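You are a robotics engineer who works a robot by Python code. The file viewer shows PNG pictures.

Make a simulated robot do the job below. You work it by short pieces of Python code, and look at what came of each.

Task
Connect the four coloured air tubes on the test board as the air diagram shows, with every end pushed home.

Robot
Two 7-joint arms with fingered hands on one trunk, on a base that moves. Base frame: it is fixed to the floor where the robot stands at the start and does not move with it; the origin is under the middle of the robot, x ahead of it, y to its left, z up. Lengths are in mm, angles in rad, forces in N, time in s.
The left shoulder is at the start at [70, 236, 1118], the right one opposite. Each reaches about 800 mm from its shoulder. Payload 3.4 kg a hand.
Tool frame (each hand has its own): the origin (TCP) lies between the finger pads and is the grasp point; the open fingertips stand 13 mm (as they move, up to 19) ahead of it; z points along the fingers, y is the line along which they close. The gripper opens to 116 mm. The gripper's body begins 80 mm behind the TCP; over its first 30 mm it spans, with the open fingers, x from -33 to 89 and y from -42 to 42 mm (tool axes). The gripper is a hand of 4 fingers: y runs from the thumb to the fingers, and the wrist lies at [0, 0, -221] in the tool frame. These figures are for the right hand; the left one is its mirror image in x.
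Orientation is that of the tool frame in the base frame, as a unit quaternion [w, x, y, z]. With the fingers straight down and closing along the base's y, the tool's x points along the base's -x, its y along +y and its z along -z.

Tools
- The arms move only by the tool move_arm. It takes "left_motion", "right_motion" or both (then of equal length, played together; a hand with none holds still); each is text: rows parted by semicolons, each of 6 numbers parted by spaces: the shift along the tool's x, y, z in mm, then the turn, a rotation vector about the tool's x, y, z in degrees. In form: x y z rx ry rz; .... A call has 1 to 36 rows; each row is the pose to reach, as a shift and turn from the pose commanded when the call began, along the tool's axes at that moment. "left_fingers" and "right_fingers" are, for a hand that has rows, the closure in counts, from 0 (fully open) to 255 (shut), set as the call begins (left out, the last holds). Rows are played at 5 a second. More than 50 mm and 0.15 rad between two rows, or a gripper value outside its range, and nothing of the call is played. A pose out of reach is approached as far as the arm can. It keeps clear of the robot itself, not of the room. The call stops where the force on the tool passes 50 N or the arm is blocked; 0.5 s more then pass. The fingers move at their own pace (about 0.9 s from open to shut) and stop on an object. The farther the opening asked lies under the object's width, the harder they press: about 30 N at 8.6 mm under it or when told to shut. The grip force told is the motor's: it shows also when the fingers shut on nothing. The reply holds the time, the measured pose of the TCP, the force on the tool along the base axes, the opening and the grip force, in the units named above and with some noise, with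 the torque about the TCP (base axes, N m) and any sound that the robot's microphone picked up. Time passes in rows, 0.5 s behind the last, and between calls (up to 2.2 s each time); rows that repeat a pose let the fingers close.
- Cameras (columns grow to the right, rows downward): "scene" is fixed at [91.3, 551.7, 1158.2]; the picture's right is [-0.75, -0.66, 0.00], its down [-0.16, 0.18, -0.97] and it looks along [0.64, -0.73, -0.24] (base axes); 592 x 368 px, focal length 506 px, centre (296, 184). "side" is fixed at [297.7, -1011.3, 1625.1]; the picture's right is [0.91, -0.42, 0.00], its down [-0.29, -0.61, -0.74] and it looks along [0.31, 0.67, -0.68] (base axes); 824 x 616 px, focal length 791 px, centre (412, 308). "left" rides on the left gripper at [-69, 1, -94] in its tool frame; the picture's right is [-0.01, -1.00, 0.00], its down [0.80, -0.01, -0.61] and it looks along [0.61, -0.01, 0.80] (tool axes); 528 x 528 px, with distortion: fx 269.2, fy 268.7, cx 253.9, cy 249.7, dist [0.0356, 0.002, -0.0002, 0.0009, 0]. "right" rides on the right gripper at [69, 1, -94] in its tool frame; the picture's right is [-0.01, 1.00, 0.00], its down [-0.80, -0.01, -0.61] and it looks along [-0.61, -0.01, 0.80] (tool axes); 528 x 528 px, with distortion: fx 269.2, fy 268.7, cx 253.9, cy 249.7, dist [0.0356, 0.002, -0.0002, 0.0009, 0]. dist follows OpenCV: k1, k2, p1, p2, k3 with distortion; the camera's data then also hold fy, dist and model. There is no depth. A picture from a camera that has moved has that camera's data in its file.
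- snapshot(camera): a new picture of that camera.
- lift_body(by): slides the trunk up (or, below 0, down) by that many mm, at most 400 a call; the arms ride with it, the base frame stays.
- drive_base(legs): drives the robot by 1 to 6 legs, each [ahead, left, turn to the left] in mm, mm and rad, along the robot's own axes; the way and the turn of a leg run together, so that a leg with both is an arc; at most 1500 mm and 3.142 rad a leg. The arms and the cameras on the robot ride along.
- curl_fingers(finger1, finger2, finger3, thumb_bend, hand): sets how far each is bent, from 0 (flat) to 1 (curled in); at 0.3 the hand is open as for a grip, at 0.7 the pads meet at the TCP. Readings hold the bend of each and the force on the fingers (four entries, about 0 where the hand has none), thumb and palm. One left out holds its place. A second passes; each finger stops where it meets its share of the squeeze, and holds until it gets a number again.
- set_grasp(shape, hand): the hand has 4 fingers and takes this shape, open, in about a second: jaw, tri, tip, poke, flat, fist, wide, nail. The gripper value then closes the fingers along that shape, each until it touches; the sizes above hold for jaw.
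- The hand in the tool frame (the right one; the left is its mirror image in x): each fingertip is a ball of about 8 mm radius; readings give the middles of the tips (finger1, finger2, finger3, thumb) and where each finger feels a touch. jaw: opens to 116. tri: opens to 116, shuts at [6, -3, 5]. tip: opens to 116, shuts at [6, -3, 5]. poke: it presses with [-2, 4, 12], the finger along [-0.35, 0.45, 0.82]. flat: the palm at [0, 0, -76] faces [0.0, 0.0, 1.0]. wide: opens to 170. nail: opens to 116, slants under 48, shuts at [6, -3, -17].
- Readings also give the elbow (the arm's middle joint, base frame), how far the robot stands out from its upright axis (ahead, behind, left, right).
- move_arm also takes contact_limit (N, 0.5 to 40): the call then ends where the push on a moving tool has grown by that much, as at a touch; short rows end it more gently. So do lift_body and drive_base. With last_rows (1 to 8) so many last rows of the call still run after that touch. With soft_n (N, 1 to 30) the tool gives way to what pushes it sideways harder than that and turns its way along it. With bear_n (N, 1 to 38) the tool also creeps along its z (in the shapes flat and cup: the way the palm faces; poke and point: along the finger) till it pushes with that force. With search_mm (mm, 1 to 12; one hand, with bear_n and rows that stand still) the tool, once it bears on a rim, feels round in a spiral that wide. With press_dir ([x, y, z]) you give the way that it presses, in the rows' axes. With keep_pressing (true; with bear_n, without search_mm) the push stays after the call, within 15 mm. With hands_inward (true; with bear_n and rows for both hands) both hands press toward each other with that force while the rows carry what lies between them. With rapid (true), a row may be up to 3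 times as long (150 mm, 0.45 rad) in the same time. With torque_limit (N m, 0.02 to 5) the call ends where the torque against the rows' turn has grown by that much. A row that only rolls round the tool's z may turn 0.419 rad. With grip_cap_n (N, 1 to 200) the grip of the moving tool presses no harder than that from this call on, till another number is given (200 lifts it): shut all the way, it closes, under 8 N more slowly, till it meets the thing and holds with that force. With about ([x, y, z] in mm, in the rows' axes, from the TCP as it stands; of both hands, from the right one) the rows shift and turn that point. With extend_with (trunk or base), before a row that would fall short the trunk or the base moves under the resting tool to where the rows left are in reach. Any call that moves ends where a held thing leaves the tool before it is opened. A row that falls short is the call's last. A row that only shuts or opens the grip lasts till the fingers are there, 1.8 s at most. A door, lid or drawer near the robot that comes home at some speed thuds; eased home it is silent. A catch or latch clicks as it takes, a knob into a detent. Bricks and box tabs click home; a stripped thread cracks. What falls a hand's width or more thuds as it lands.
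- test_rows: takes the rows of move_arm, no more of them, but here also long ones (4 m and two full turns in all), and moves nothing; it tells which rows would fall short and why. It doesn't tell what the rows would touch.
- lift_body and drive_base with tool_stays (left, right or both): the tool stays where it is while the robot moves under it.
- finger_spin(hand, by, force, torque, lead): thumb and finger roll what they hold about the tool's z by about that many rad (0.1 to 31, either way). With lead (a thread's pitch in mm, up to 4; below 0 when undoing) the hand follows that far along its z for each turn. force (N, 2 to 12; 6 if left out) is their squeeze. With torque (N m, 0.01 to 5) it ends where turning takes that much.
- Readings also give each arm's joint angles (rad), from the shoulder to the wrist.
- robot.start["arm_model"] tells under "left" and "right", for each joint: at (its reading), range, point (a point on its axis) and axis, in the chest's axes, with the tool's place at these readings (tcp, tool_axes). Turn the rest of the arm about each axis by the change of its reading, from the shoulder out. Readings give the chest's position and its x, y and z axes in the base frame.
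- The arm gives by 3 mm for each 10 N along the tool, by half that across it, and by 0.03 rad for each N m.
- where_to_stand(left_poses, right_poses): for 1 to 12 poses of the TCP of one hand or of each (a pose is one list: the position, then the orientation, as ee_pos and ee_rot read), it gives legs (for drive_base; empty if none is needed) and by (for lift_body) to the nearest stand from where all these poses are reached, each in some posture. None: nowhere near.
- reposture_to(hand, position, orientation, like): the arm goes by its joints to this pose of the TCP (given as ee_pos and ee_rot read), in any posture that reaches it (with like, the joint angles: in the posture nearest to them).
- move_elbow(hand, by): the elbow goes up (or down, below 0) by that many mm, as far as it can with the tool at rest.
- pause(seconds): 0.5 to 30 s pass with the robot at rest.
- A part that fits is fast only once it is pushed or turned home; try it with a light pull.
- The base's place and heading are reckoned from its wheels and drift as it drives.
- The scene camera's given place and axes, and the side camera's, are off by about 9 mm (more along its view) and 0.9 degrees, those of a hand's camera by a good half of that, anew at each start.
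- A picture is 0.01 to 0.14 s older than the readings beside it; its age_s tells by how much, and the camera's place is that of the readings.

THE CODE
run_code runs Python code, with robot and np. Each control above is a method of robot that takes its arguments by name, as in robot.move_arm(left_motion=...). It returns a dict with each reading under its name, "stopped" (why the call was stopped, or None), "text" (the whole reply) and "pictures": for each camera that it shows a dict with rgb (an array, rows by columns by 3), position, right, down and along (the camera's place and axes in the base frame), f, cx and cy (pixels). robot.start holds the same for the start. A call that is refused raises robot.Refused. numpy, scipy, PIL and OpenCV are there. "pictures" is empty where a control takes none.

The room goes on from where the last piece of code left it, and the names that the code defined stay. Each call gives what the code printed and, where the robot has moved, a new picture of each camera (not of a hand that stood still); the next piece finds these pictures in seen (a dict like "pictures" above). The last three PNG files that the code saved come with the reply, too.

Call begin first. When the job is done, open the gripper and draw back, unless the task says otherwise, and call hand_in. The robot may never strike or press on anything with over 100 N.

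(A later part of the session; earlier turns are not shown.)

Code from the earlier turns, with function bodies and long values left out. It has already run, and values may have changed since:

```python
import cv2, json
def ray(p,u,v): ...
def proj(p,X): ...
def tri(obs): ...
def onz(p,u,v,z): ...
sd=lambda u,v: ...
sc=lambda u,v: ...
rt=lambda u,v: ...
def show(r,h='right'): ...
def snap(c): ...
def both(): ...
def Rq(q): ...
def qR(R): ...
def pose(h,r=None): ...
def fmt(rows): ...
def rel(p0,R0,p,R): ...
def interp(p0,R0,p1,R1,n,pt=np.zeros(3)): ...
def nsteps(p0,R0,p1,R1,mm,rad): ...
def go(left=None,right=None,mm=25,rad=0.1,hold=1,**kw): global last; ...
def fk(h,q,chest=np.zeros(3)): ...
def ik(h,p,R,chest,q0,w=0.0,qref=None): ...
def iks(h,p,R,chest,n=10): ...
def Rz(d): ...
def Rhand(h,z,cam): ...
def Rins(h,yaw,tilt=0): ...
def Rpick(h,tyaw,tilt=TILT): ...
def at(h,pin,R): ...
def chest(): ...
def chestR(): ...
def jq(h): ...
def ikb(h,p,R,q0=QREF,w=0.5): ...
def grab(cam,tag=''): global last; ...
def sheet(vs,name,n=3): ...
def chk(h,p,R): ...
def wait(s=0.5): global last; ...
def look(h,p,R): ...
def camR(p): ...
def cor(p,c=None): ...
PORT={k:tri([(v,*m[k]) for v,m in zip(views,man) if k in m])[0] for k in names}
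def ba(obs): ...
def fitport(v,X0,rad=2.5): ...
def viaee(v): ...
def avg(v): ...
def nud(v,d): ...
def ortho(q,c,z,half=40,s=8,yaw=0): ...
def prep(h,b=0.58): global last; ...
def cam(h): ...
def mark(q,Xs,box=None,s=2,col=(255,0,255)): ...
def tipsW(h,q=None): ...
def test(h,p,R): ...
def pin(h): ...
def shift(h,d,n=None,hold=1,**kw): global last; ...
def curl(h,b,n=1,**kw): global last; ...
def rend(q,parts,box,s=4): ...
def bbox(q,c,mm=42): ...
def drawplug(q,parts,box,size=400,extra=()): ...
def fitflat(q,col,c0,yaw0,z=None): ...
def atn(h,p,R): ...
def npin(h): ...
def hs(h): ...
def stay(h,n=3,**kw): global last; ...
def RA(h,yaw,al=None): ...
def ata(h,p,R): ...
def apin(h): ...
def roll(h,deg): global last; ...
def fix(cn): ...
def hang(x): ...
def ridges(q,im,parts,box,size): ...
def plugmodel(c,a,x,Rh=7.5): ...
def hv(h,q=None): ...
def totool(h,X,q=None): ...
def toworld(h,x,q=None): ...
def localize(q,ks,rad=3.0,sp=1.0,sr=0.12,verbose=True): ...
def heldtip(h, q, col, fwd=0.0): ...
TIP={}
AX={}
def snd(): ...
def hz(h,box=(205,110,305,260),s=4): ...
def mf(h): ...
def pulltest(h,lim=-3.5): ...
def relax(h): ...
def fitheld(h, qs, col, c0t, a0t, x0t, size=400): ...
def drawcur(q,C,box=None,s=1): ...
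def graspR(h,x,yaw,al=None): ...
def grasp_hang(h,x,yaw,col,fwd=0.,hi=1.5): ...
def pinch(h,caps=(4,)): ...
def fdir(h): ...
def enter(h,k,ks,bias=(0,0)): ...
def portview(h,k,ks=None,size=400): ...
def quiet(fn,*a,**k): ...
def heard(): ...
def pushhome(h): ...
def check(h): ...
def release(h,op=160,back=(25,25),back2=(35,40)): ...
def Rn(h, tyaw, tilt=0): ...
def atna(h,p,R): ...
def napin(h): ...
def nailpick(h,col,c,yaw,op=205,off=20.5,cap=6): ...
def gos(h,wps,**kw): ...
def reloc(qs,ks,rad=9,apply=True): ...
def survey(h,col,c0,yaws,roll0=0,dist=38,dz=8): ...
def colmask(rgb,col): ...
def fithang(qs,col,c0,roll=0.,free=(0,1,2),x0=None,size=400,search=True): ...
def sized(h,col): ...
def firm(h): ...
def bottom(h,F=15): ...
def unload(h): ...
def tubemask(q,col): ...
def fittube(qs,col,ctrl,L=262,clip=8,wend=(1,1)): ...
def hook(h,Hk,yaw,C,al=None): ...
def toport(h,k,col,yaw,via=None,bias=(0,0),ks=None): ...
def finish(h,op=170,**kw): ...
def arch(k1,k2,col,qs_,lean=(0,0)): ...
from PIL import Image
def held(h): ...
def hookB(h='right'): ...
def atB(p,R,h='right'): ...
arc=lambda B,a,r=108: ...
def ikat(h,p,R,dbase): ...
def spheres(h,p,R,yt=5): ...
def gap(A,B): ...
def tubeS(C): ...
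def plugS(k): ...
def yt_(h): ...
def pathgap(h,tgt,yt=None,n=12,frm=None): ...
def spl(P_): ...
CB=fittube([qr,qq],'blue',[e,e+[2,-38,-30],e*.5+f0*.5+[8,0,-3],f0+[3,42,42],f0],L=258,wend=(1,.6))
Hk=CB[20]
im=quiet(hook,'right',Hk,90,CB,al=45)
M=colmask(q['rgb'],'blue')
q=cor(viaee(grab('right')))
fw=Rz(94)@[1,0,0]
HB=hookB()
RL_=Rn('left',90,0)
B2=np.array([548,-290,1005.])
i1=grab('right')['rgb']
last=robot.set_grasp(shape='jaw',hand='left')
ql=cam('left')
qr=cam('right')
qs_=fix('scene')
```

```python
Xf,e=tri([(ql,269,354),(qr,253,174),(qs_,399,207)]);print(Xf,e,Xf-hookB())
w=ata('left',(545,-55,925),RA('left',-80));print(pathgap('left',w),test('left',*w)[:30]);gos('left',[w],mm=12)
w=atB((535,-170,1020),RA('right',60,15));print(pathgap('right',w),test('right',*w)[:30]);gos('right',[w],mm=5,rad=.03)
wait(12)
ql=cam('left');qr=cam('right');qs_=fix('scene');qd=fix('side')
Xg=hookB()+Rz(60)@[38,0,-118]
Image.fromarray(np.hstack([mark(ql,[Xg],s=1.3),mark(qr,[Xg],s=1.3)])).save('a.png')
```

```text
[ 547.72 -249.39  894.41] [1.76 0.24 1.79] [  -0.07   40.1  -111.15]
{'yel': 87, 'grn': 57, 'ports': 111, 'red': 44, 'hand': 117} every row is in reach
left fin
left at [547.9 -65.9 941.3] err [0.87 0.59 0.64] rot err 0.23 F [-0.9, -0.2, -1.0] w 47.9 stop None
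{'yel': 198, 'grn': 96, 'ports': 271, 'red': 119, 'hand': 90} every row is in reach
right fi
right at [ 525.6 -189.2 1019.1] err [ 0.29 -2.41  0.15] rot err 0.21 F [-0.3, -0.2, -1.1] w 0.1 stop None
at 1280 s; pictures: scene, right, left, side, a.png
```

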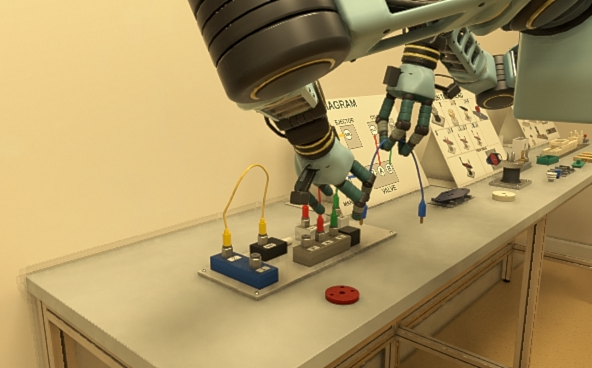

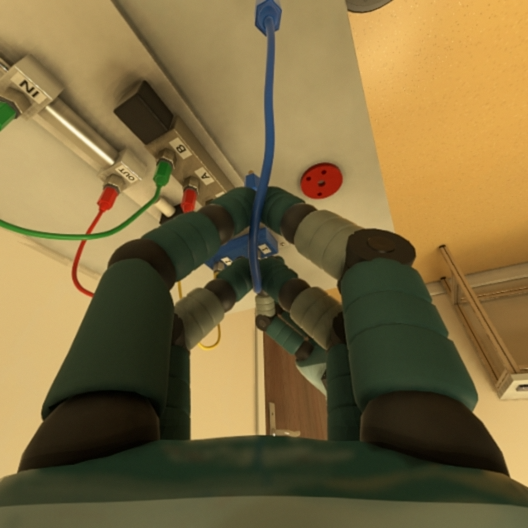

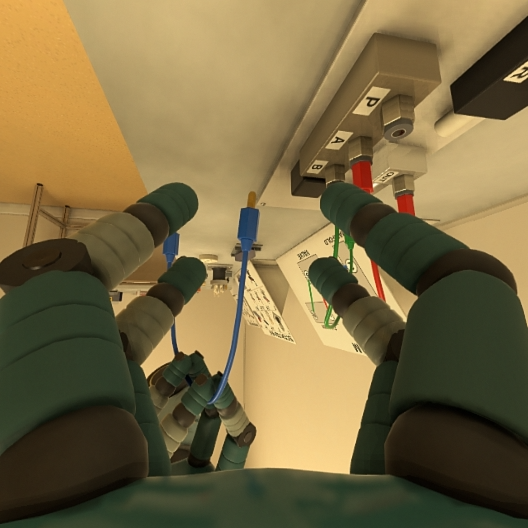

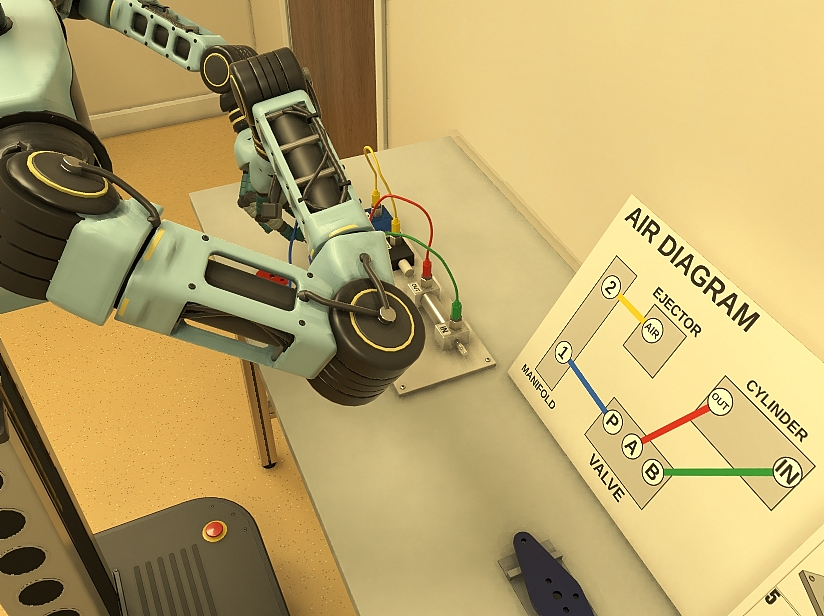

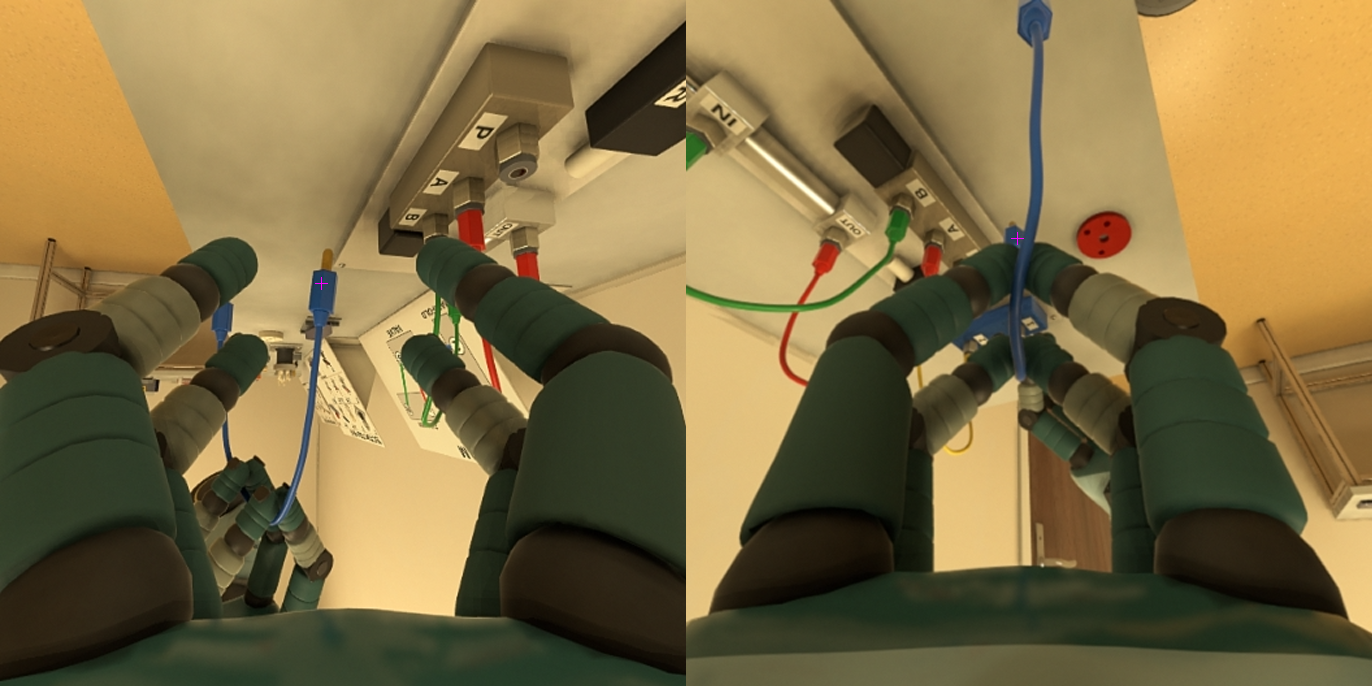

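```python
X,e=tri([(ql,248.5,225),(qr,252,186),(qs_,364,212)]);print(X,e)
tg=[ata('left',X-Rz(yw)@[38,0,0]+[0,0,8],RA('left',yw)) for yw in (-108,-62)]
g1=pathgap('left',tg[0],30);g2=pathgap('left',tg[1],30,frm=tg[0]);print(g1,g2)
if min(min(g1.values()),min(g2.values()))>10:
    x,Q2,im=survey('left','blue',X,[-108,-62]);Image.fromarray(im).save('a.png')
    for i in range(3):
        q=cam('left');y,_=fithang([q],'blue',None,x0=x,free=(0,1,2),search=False);print(proj(q,y[:3]))
```

```text
[ 555.16 -141.73  908.36] [0.83 0.16 0.81]
{'yel': 69, 'grn': 50, 'ports': 99, 'red': 24, 'hand': 72} {'yel': 74, 'grn': 52, 'ports': 103, 'red': 25, 'hand': 50}
plug [ 555.54 -140.56  907.54    4.16   -5.91    0.  ] [ 0.78  1.12 -1.36  2.4   0.81 -0.79 -1.31]
[261.85 213.78]
[261.78 213.65]
[261.73 213.64]
at 1287 s; pictures: scene, left, side, a.png
```

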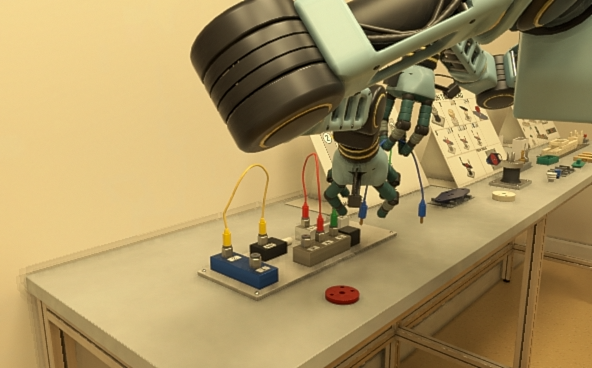

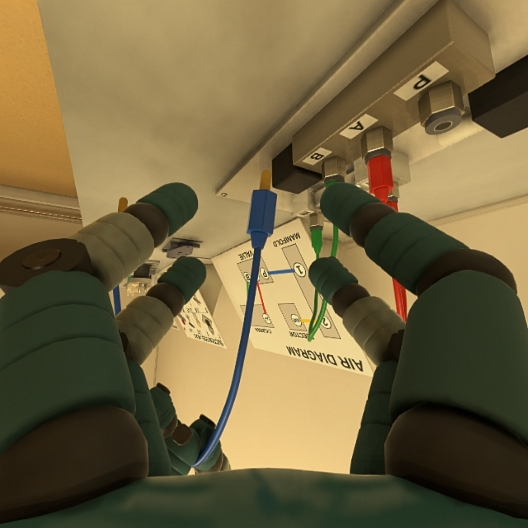

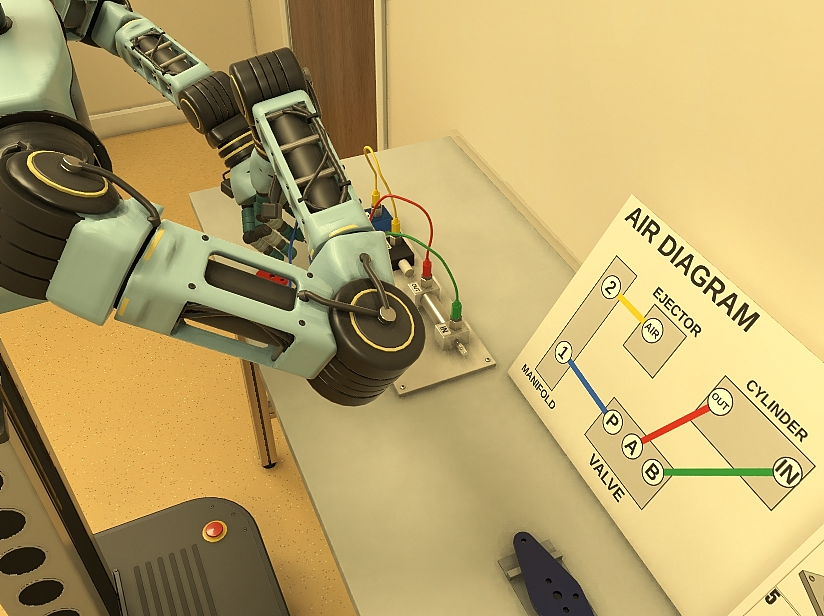

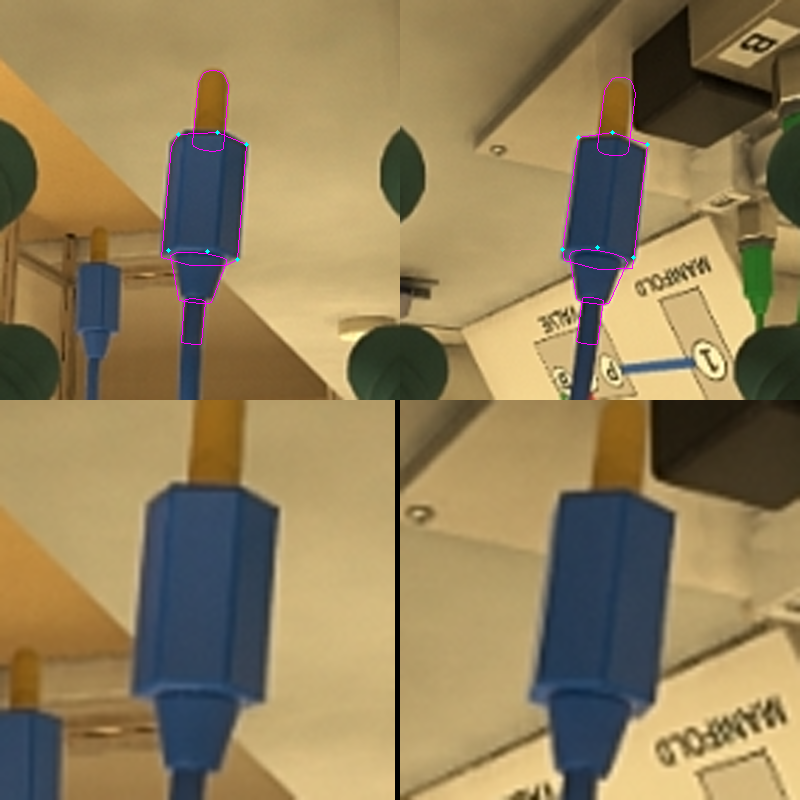

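```python
x,im0=fithang(Q2,'blue',None,x0=np.r_[x[:5],-75],free=(0,1,2,3,4),search=False);print(x)
Rg=graspR('left',x,-75);print(pathgap('left',ata('left',x[:3],Rg),24,n=1))
im1=quiet(grasp_hang,'left',x,-75,'blue',fwd=-2.0,hi=1.0);print(apin('left')-x[:3],last['stopped'])
i2=sized('left','blue')
Image.fromarray(np.hstack([cv2.resize(im1,(480,480)),i2])).save('a.png')
```

```text
[ 555.45 -141.2   907.17    2.89   -5.69  -75.  ]
{'yel': 109, 'grn': 47, 'ports': 150, 'red': 40, 'hand': 31}
[-0.34  3.12  1.32] None
size depth 3.1, along 1.1, side 0.0
at 1292 s; pictures: scene, left, side, a.png
```

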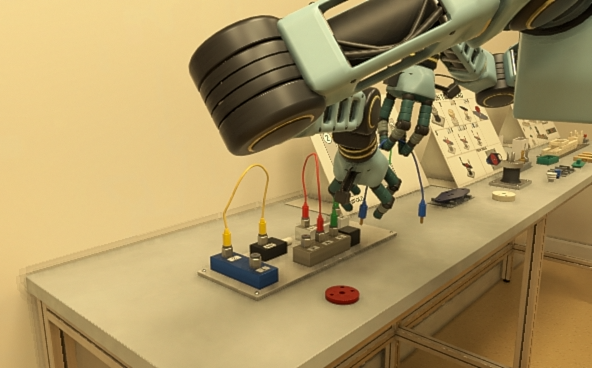

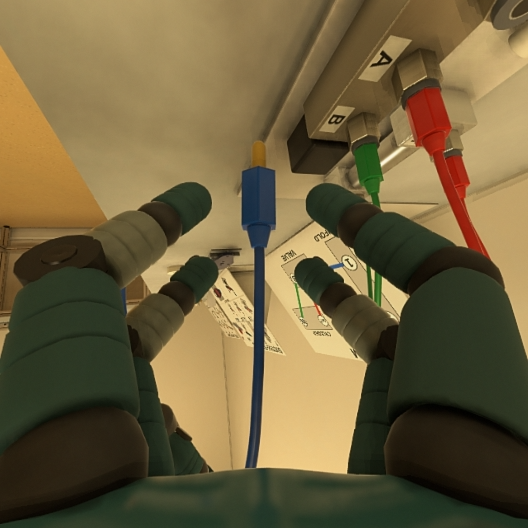

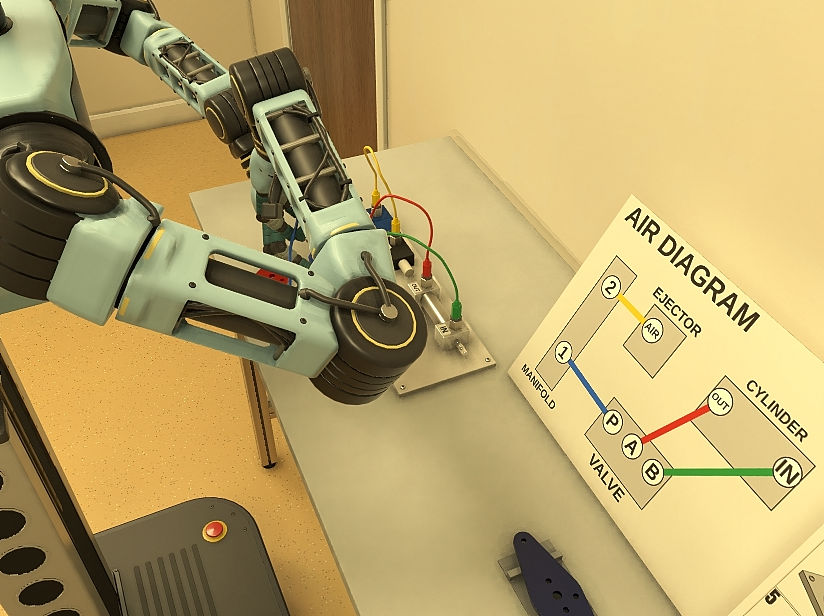

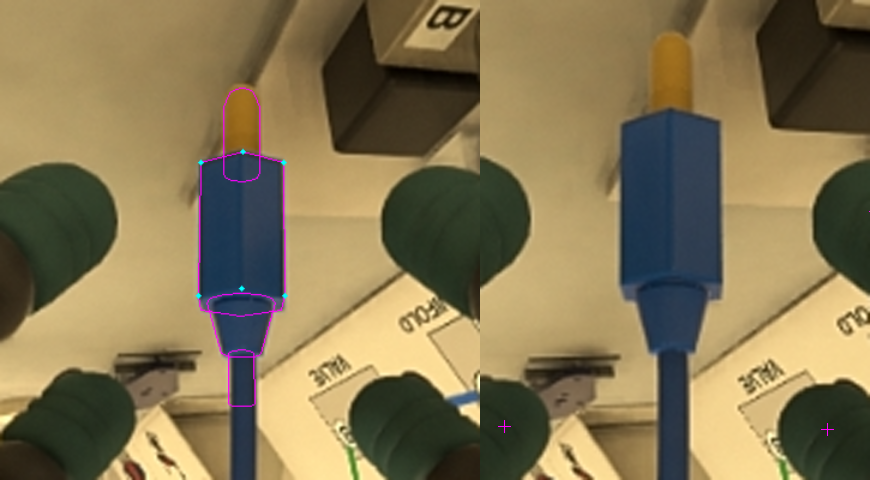

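```python
quiet(pinch,'left');hs('left');i3=hv('left')
ok=min(last['left_finger forces'][0],last['left_finger forces'][4])>3 and firm('left')
wait(1);i4=hv('left');print(ok,last['left_finger forces'])
Image.fromarray(np.hstack([i3,i4])).save('a.png')
```

```text
left npin [ 555.18 -154.76  948.79] F [0.4, 0.2, -0.3] w 5.8 ff 3.7 fing [3.7, 0.0, 0.1, 0.1, 3.7, 0.0] 
  tips [[-18.7, 11.7, 4.6], [18.6, 7.1, 3.9], [19.3, -5.5, 4.6], [-19.5, -12.0, 3.1]] 
  touch [[-19.0, 5.9, 5.2], None, None, [-18.3, -7.3, 4.6]] None
left grip [11.4, 0.1, 0.0, 0.0, 11.2, 0.1] [-18.7, 11.7, 4.6] [-19.3, -12.0, 3.9] None
True [11.3, 0.0, 0.0, 0.0, 11.3, 0.0]
at 1299 s; pictures: scene, left, side, a.png
```

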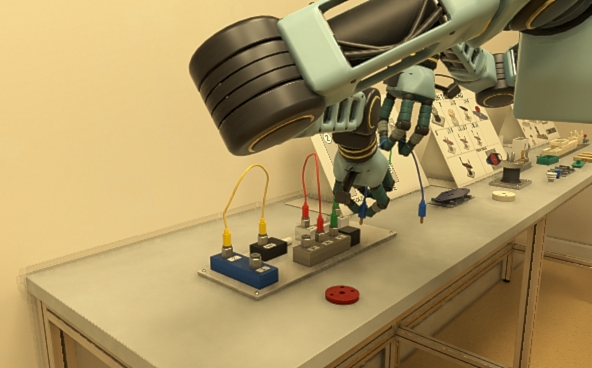

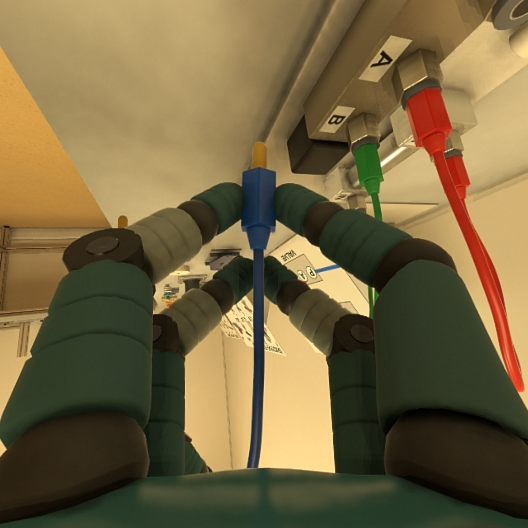

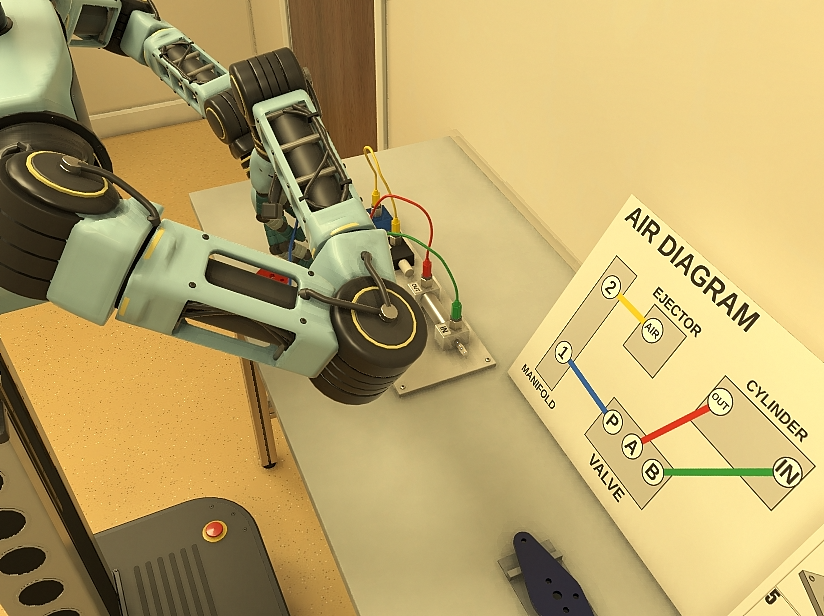

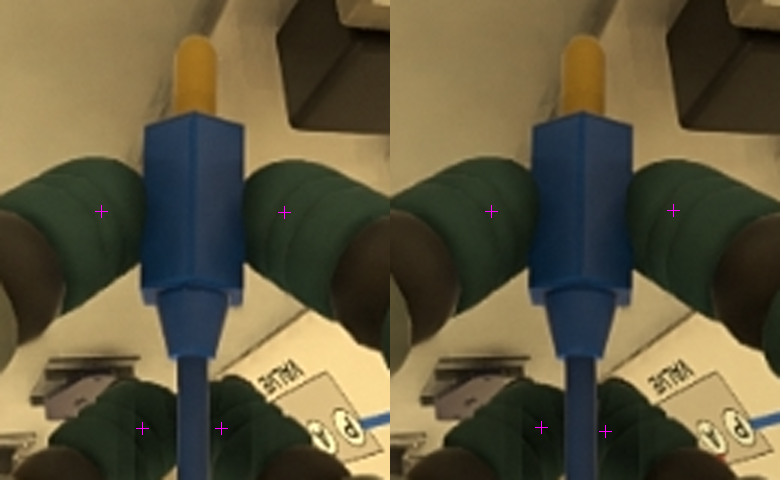

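```python
k='P';RW=RA('left',-75);RH=RA('right',52,15);offB=np.array([-27,-33,106.])
PP=[np.array([570,-80,906.]),PORT[k]+Rz(-75)@[-12,0,0]+[0,0,47]]
fl=fr=None
for p in PP:
    wl,wr=ata('left',p,RW),atB(p+offB,RH)
    print(pathgap('left',wl,8,frm=fl),pathgap('right',wr,frm=fr),gap(spheres('left',*wl,10),spheres('right',*wr)),test('left',*wl)[:20],test('right',*wr)[:20]);fl,fr=wl,wr
for p in PP: go(left=ata('left',p,RW),right=atB(p+offB,RH),mm=5,rad=.03)
q=cam('left');TIP['left'],AX['left'],im0=heldtip('left',q,'blue');print(TIP['left'],last['left_finger forces'])
quiet(go,left=(PORT[k]+[0,0,10]-RW@TIP['left'],RW),right=atB(PORT[k]+[0,0,34]+offB,RH),mm=3,hold=3);print(mf('left'),last['left_finger forces'])
i1,e=portview('left',k,[k],600)
Image.fromarray(np.hstack([cv2.resize(im0,(600,600)),i1])).save('a.png')
```

```text
{'yel': 81, 'grn': 59, 'ports': 108, 'red': 43, 'hand': 38} {'yel': 160, 'grn': 106, 'ports': 226, 'red': 101, 'hand': -17} 26.75544174702499 every row is in reac every row is in reac
{'yel': 17, 'grn': 55, 'ports': 79, 'red': 8, 'hand': 79} {'yel': 103, 'grn': 64, 'ports': 201, 'red': 44, 'hand': -17} 26.75544174702499 every row is in reac every row is in reac
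left at [573.1 -93.2 922.1] err [ 0.08 -1.94  0.44] rot err 0.28 F [0.2, -0.2, -0.7] w 5.4 stop None
right at [ 530.7 -127.  1010.2] err [-0.36  1.28 -0.75] rot err 0.40 F [-0.1, -0.4, 0.4] w 0.1 stop None
left at [642.  -90.6 917.4] err [-0.06  0.29 -0.92] rot err 0.31 F [0.6, 0.9, 0.5] w 5.4 stop None
right at [ 602.  -128.5 1007.6] err [ 1.9  -0.6  -0.01] rot err 0.22 F [0.1, 0.2, -0.8] w 0.1 stop None
held: lateral, up, lean [0.13 1.21 1.21]
[-34.93  -0.87  23.47] [11.2, 0.1, 0.1, 0.1, 11.1, 0.0]
[-0.14 -0.24  0.26] [11.0, 0.1, 0.0, 0.1, 11.1, 0.1]
tip-port (fwd,left,up) [-0.46 -0.83  8.01] nudge [-2.18  0.26 -0.92]
at 1310 s; pictures: scene, right, left, side, a.png
```

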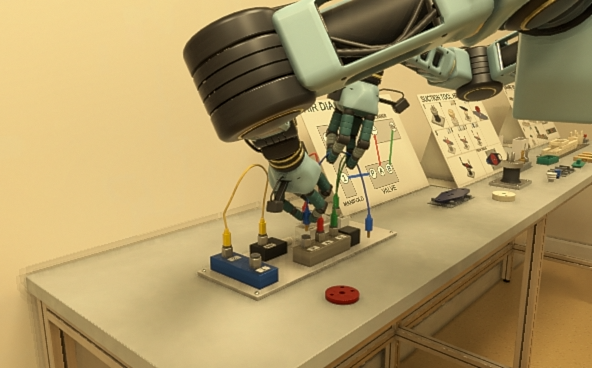

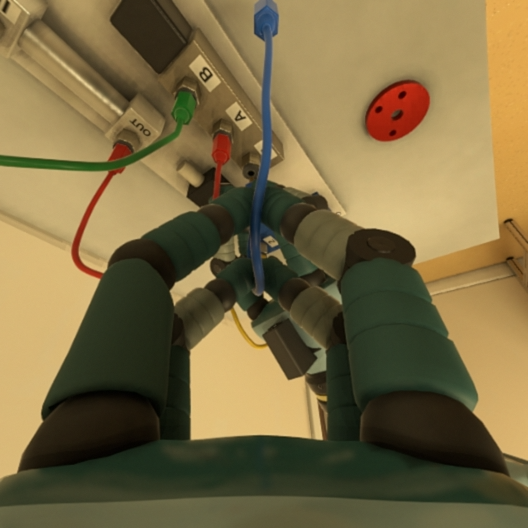

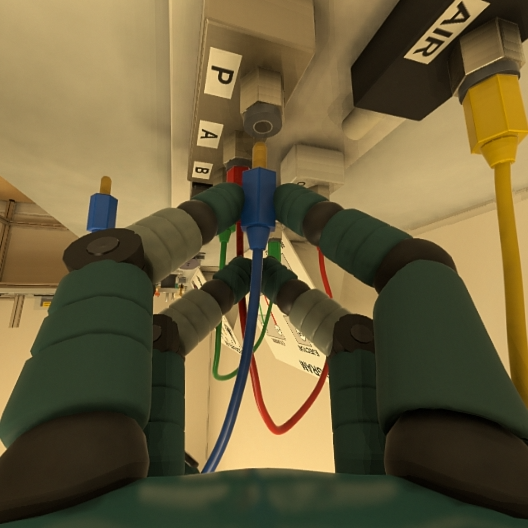

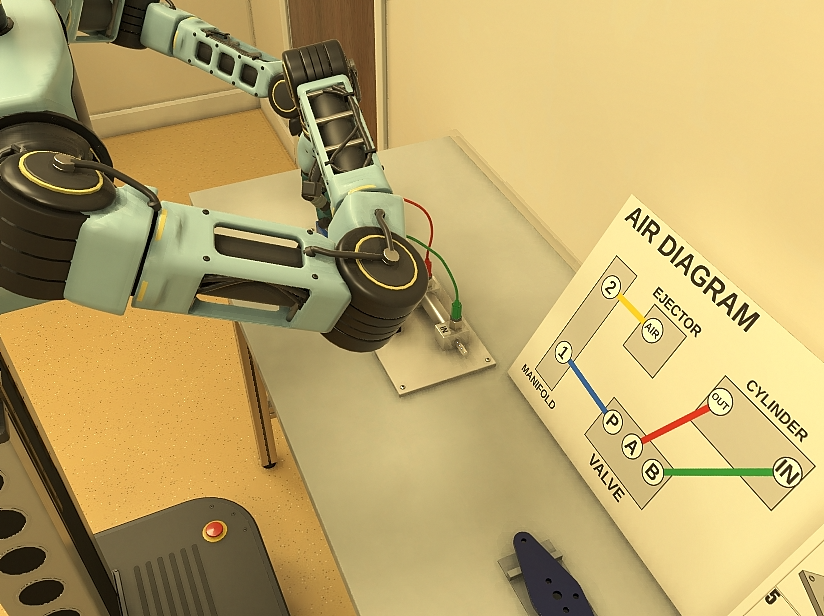

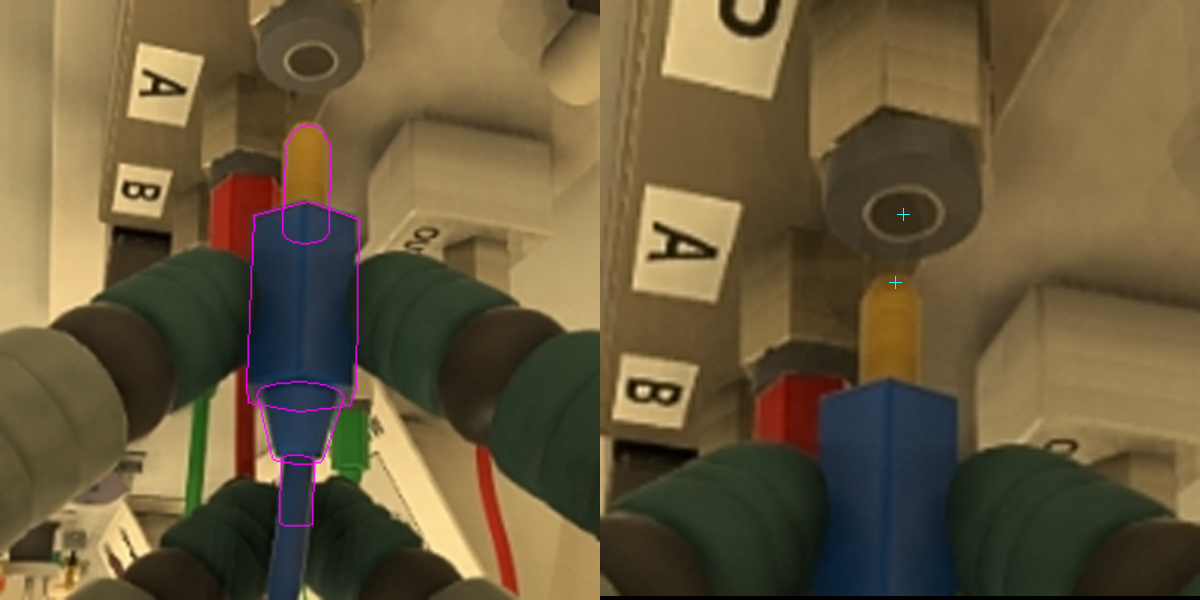

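```python
quiet(shift,'right',[0,0,-11],n=3)
im=enter('left','P',['P'],bias=(0.0,0))
Image.fromarray(im).save('a.png');print(last['left_finger forces'],hookB()-apin('left'))
```

```text
tip-port (fwd,left,up) [-0.47 -0.86  7.99] nudge [-2.21  0.27 -0.94]
left pin [ 650.94 -119.32  912.51] F [-0.3, -0.3, 0.4] M [0.02, -0.02, -0.04] w 5.4 fing [11.2, 0.0, 0.0, 0.0, 11.2, 0.0] stop None
tip-port (fwd,left,up) [-0.61  0.22  4.88] nudge [-2.21  0.48 -2.44]
left pin [ 650.64 -119.82  912.71] F [0.4, -0.3, 0.9] M [0.0, -0.01, 0.0] w 5.4 fing [11.2, 0.1, 0.0, 0.1, 10.9, 0.0] stop None
left pin [ 650.09 -119.96  903.67] F [-0.7, 0.4, 0.9] M [0.02, 0.01, -0.02] w 5.5 fing [11.4, 0.0, 0.1, 0.0, 11.5, 0.0] stop stopped in row 10 (left hand): the force on the tool changed by as much as was asked; the commanded pose now lies on the row's line, as far along as the tool got
mean F [-0.7  0.4  0.9]
[11.4, 0.1, 0.0, 0.0, 11.4, 0.0] [-28.59 -33.74 105.88]
at 1317 s; pictures: scene, right, left, side, a.png
```

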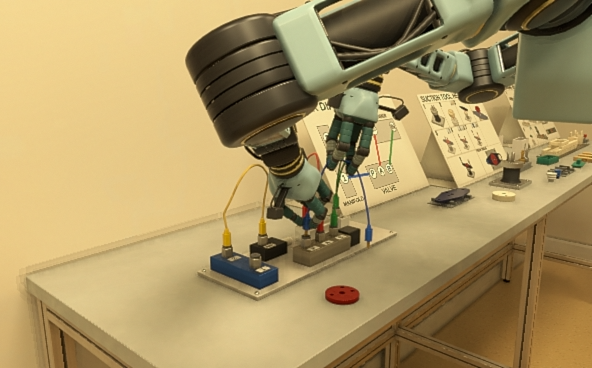

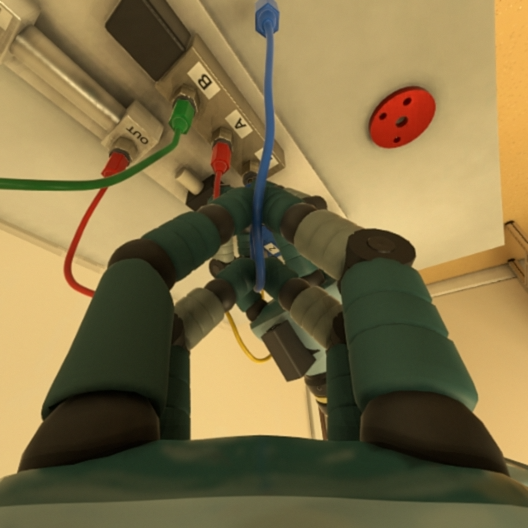

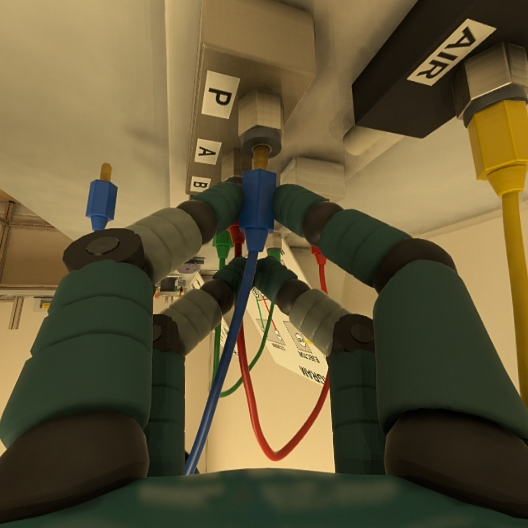

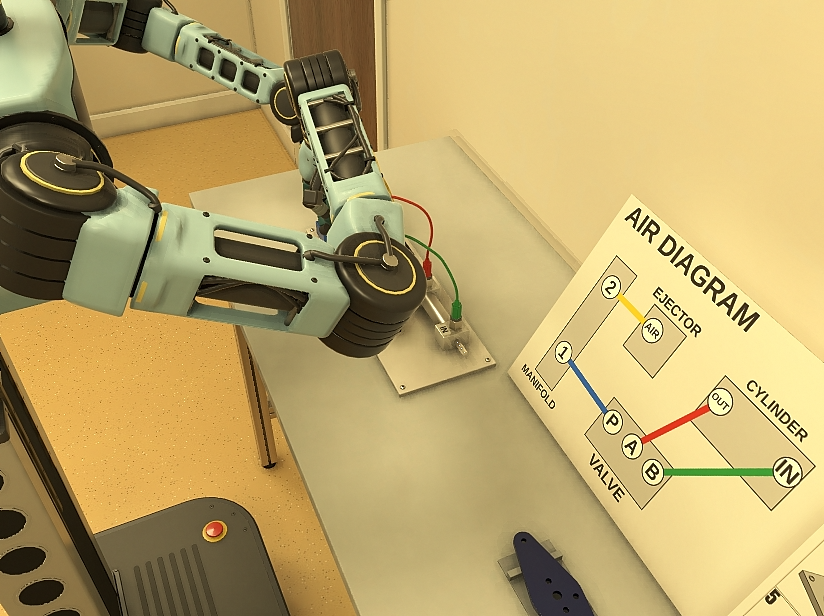

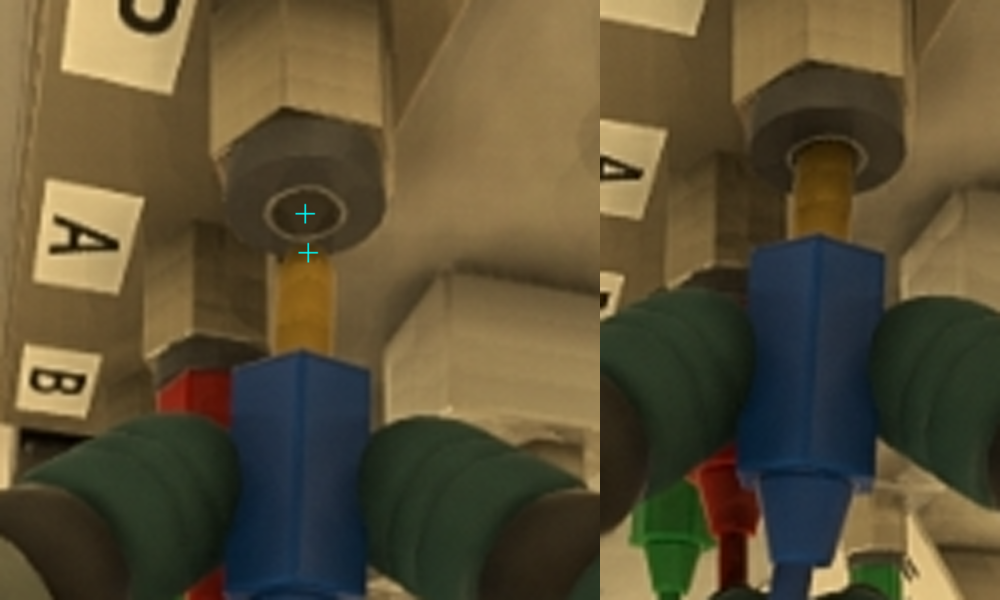

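```python
ql=cam('left');qr=cam('right');qs_=fix('scene')
print(tri([(ql,102,199),(qr,267,15),(qs_,369,233)]),apin('right'),mf('right'))
quiet(shift,'right',[3,4,-7],n=3);wait(1);print(mf('left'),mf('right'))
quiet(shift,'left',[0,0,-3],n=4,hold=3,contact_limit=6);print(mf('left'),last['stopped'])
ql=cam('left')
Image.fromarray(np.hstack([cv2.resize(ql['rgb'],(600,600)),hz('left')])).save('a.png')
```

```text
(array([ 565.23, -176.94,  855.75]), array([3.23, 0.45, 3.28])) [ 591.79 -154.42  974.96] [ 0.29  0.49 -1.24]
[ 0.17 -0.14  0.11] [0.04 0.04 0.05]
[ 0.   -0.16  2.9 ] None
at 1326 s; pictures: scene, right, side, a.png
```

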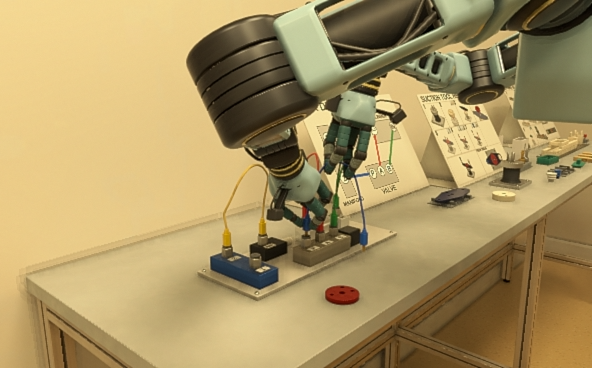

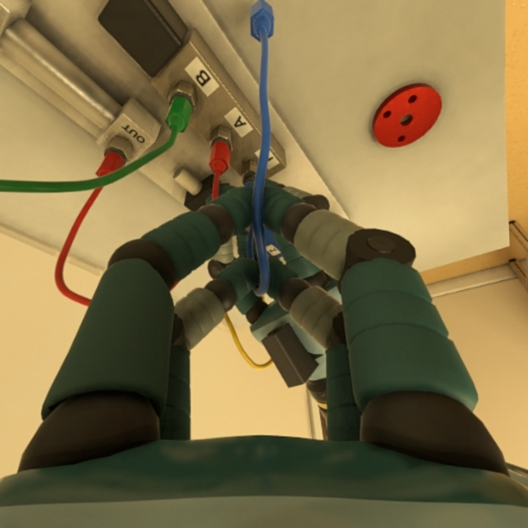

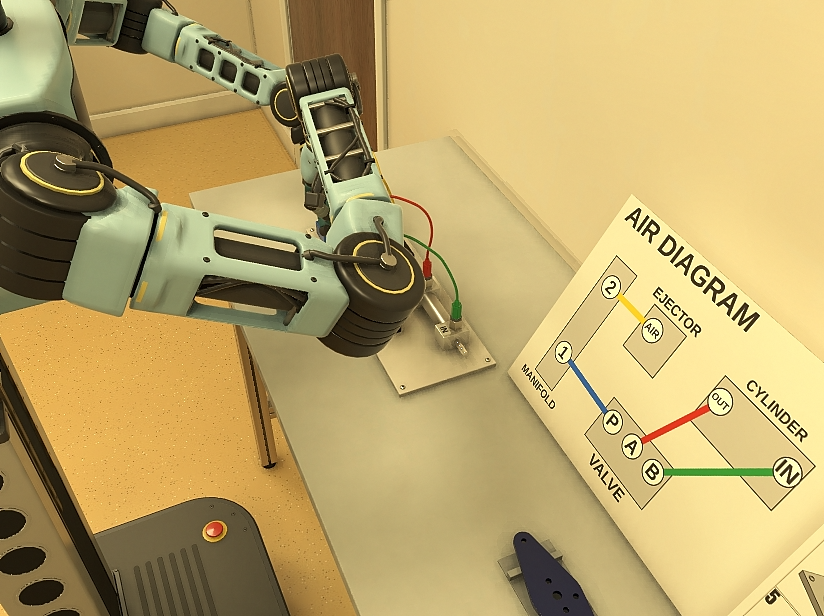

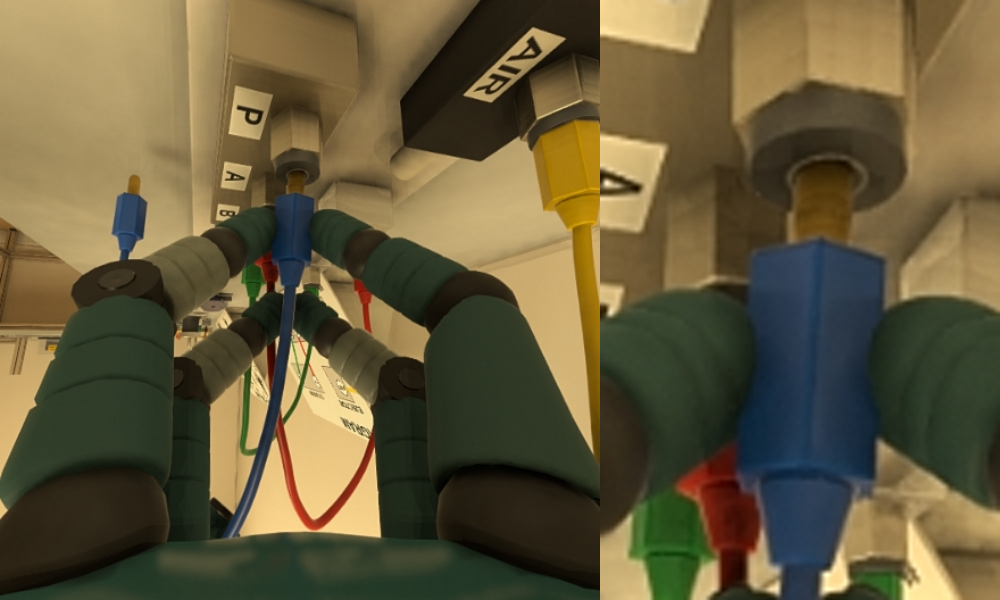

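```python
quiet(shift,'right',[2,2,-6],n=3);quiet(stay,'left',3)
im=finish('left',205);print(mf('right'))
Image.fromarray(im).save('a.png')
```

```text
down 3.0 F [-0.18  0.31  5.27] z 875.7 fing 17.0 [] 
down 6.0 F [ 0.08 -0.24  6.81] z 871.7 fing 17.2 [] 
down 9.0 F [ 1.    0.35 11.48] z 870.8 fing 17.9 [] 
down 10.5 F [ 0.71  0.51 14.19] z 870.4 fing 18.0 [] 
down 12.0 F [-0.01  0.25 15.7 ] z 868.7 fing 18.8 [] 
down 13.5 F [-0.54  0.2  15.93] z 868.1 fing 19.5 [] 
down 15.0 F [ 1.03 -0.59 13.91] z 866.9 fing 18.2 [] 
down 16.5 F [-0.03  0.09 14.24] z 865.5 fing 19.0 ['heard: snap'] 
snap True
[-0.06  0.33 16.58] []
unloaded [0.91 0.72 0.41]
left pin [639.59 -80.74 909.  ] F [-0.3, 0.1, -0.7] M [0.02, -0.02, 0.02] w 23.1 fing [0.0, 0.0, 0.0, 0.1, 0.0, 0.0] stop None
left pin [622.69 -20.16 936.98] F [-0.3, -0.4, -0.8] M [0.01, 0.02, 0.01] w 23.1 fing [0.0, 0.1, 0.0, 0.0, 0.0, 0.0] stop None
[ 0.8  0.2 -3.1]
at 1356 s; pictures: scene, right, left, side, a.png
```

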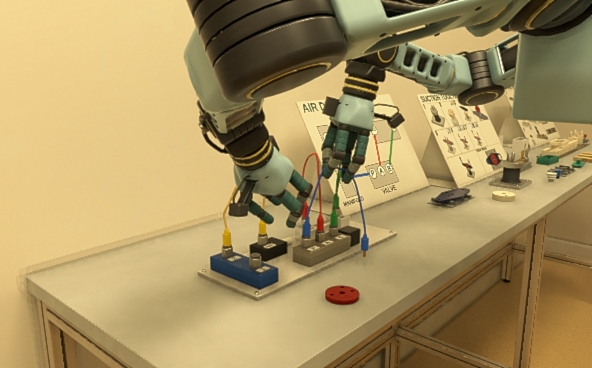

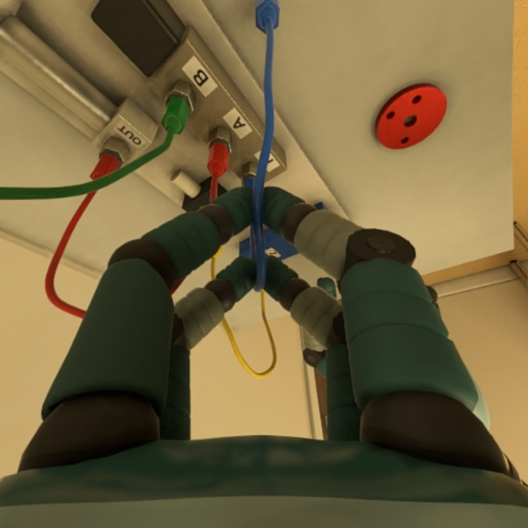

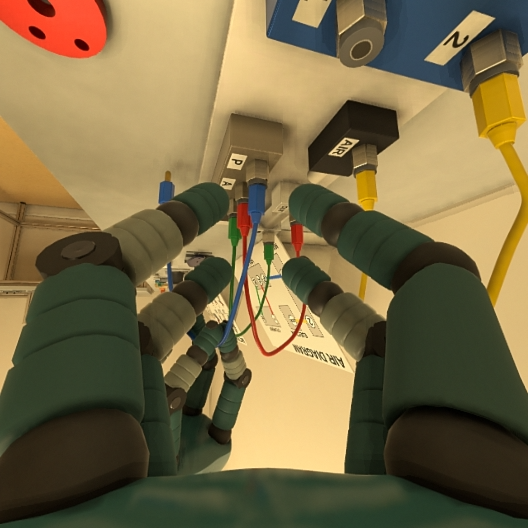

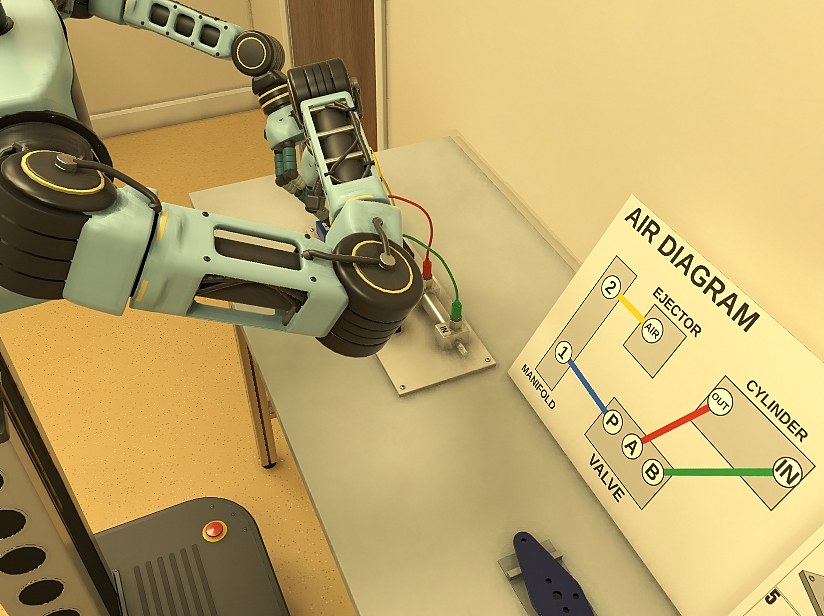

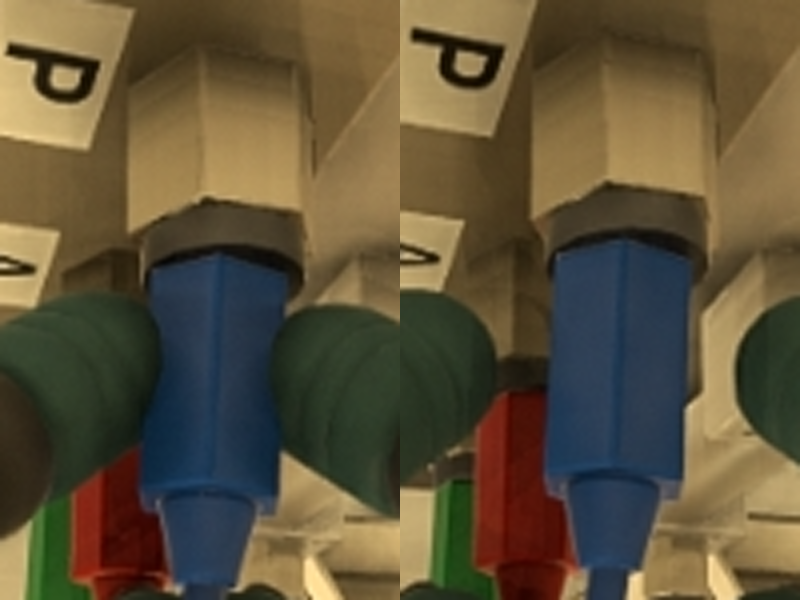

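```python
print(hookB(),apin('right'))
w=atB(hookB()+[0,8,-6],RA('right',38,3));print(pathgap('right',w))
quiet(gos,'right',[w],mm=3,rad=.04,hold=3);print(mf('right'),hookB())
wait(2);print(mf('right'))
RW=RA('left',-75);PP_=PORT['P']+[0,0,12]+Rz(-75)@[0.3,0,0]
w1=ata('left',PP_+Rz(-75)@[-30,0,0]+[0,0,10],RW);w2=ata('left',PP_+Rz(-75)@[-10,0,0],RW)
print(pathgap('left',w1),pathgap('left',w2,frm=w1),pathgap('left',ata('left',PP_,RW),frm=w2))
gos('left',[w1,w2],mm=6)
q=cam('left');y,im=fithang([q],'blue',None,x0=np.r_[PORT['P']+[0,0,11.5],0,0,-75],free=(0,1,2),search=False);print(y[:3]-PORT['P'])
Image.fromarray(np.hstack([cv2.resize(im,(600,600)),hz('left')])).save('a.png')
```

```text
[ 617.56 -117.66  969.32] [ 595.19 -146.62  959.06]
{'yel': 90, 'grn': 34, 'ports': 165, 'red': 14, 'hand': 64}
[ 0.26  0.34 -0.04] [ 618.19 -111.05  963.84]
[ 0.04 -0.05 -0.44]
{'yel': 16, 'grn': 68, 'ports': 51, 'red': 28, 'hand': 27} {'yel': 15, 'grn': 46, 'ports': 47, 'red': 11, 'hand': 16} {'yel': 19, 'grn': 36, 'ports': 47, 'red': 2, 'hand': 8}
left at [637.2 -72.9 894.1] err [-0.28  0.89  0.78] rot err 0.24 F [0.2, -0.2, 0.3] w 23.1 stop None
left at [642.9 -93.6 882.7] err [ 0.25 -0.49 -0.62] rot err 0.34 F [-0.2, 0.5, -0.3] w 23.1 stop None
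[ 1.71 -0.55 13.19]
at 1367 s; pictures: scene, right, left, side, a.png
```

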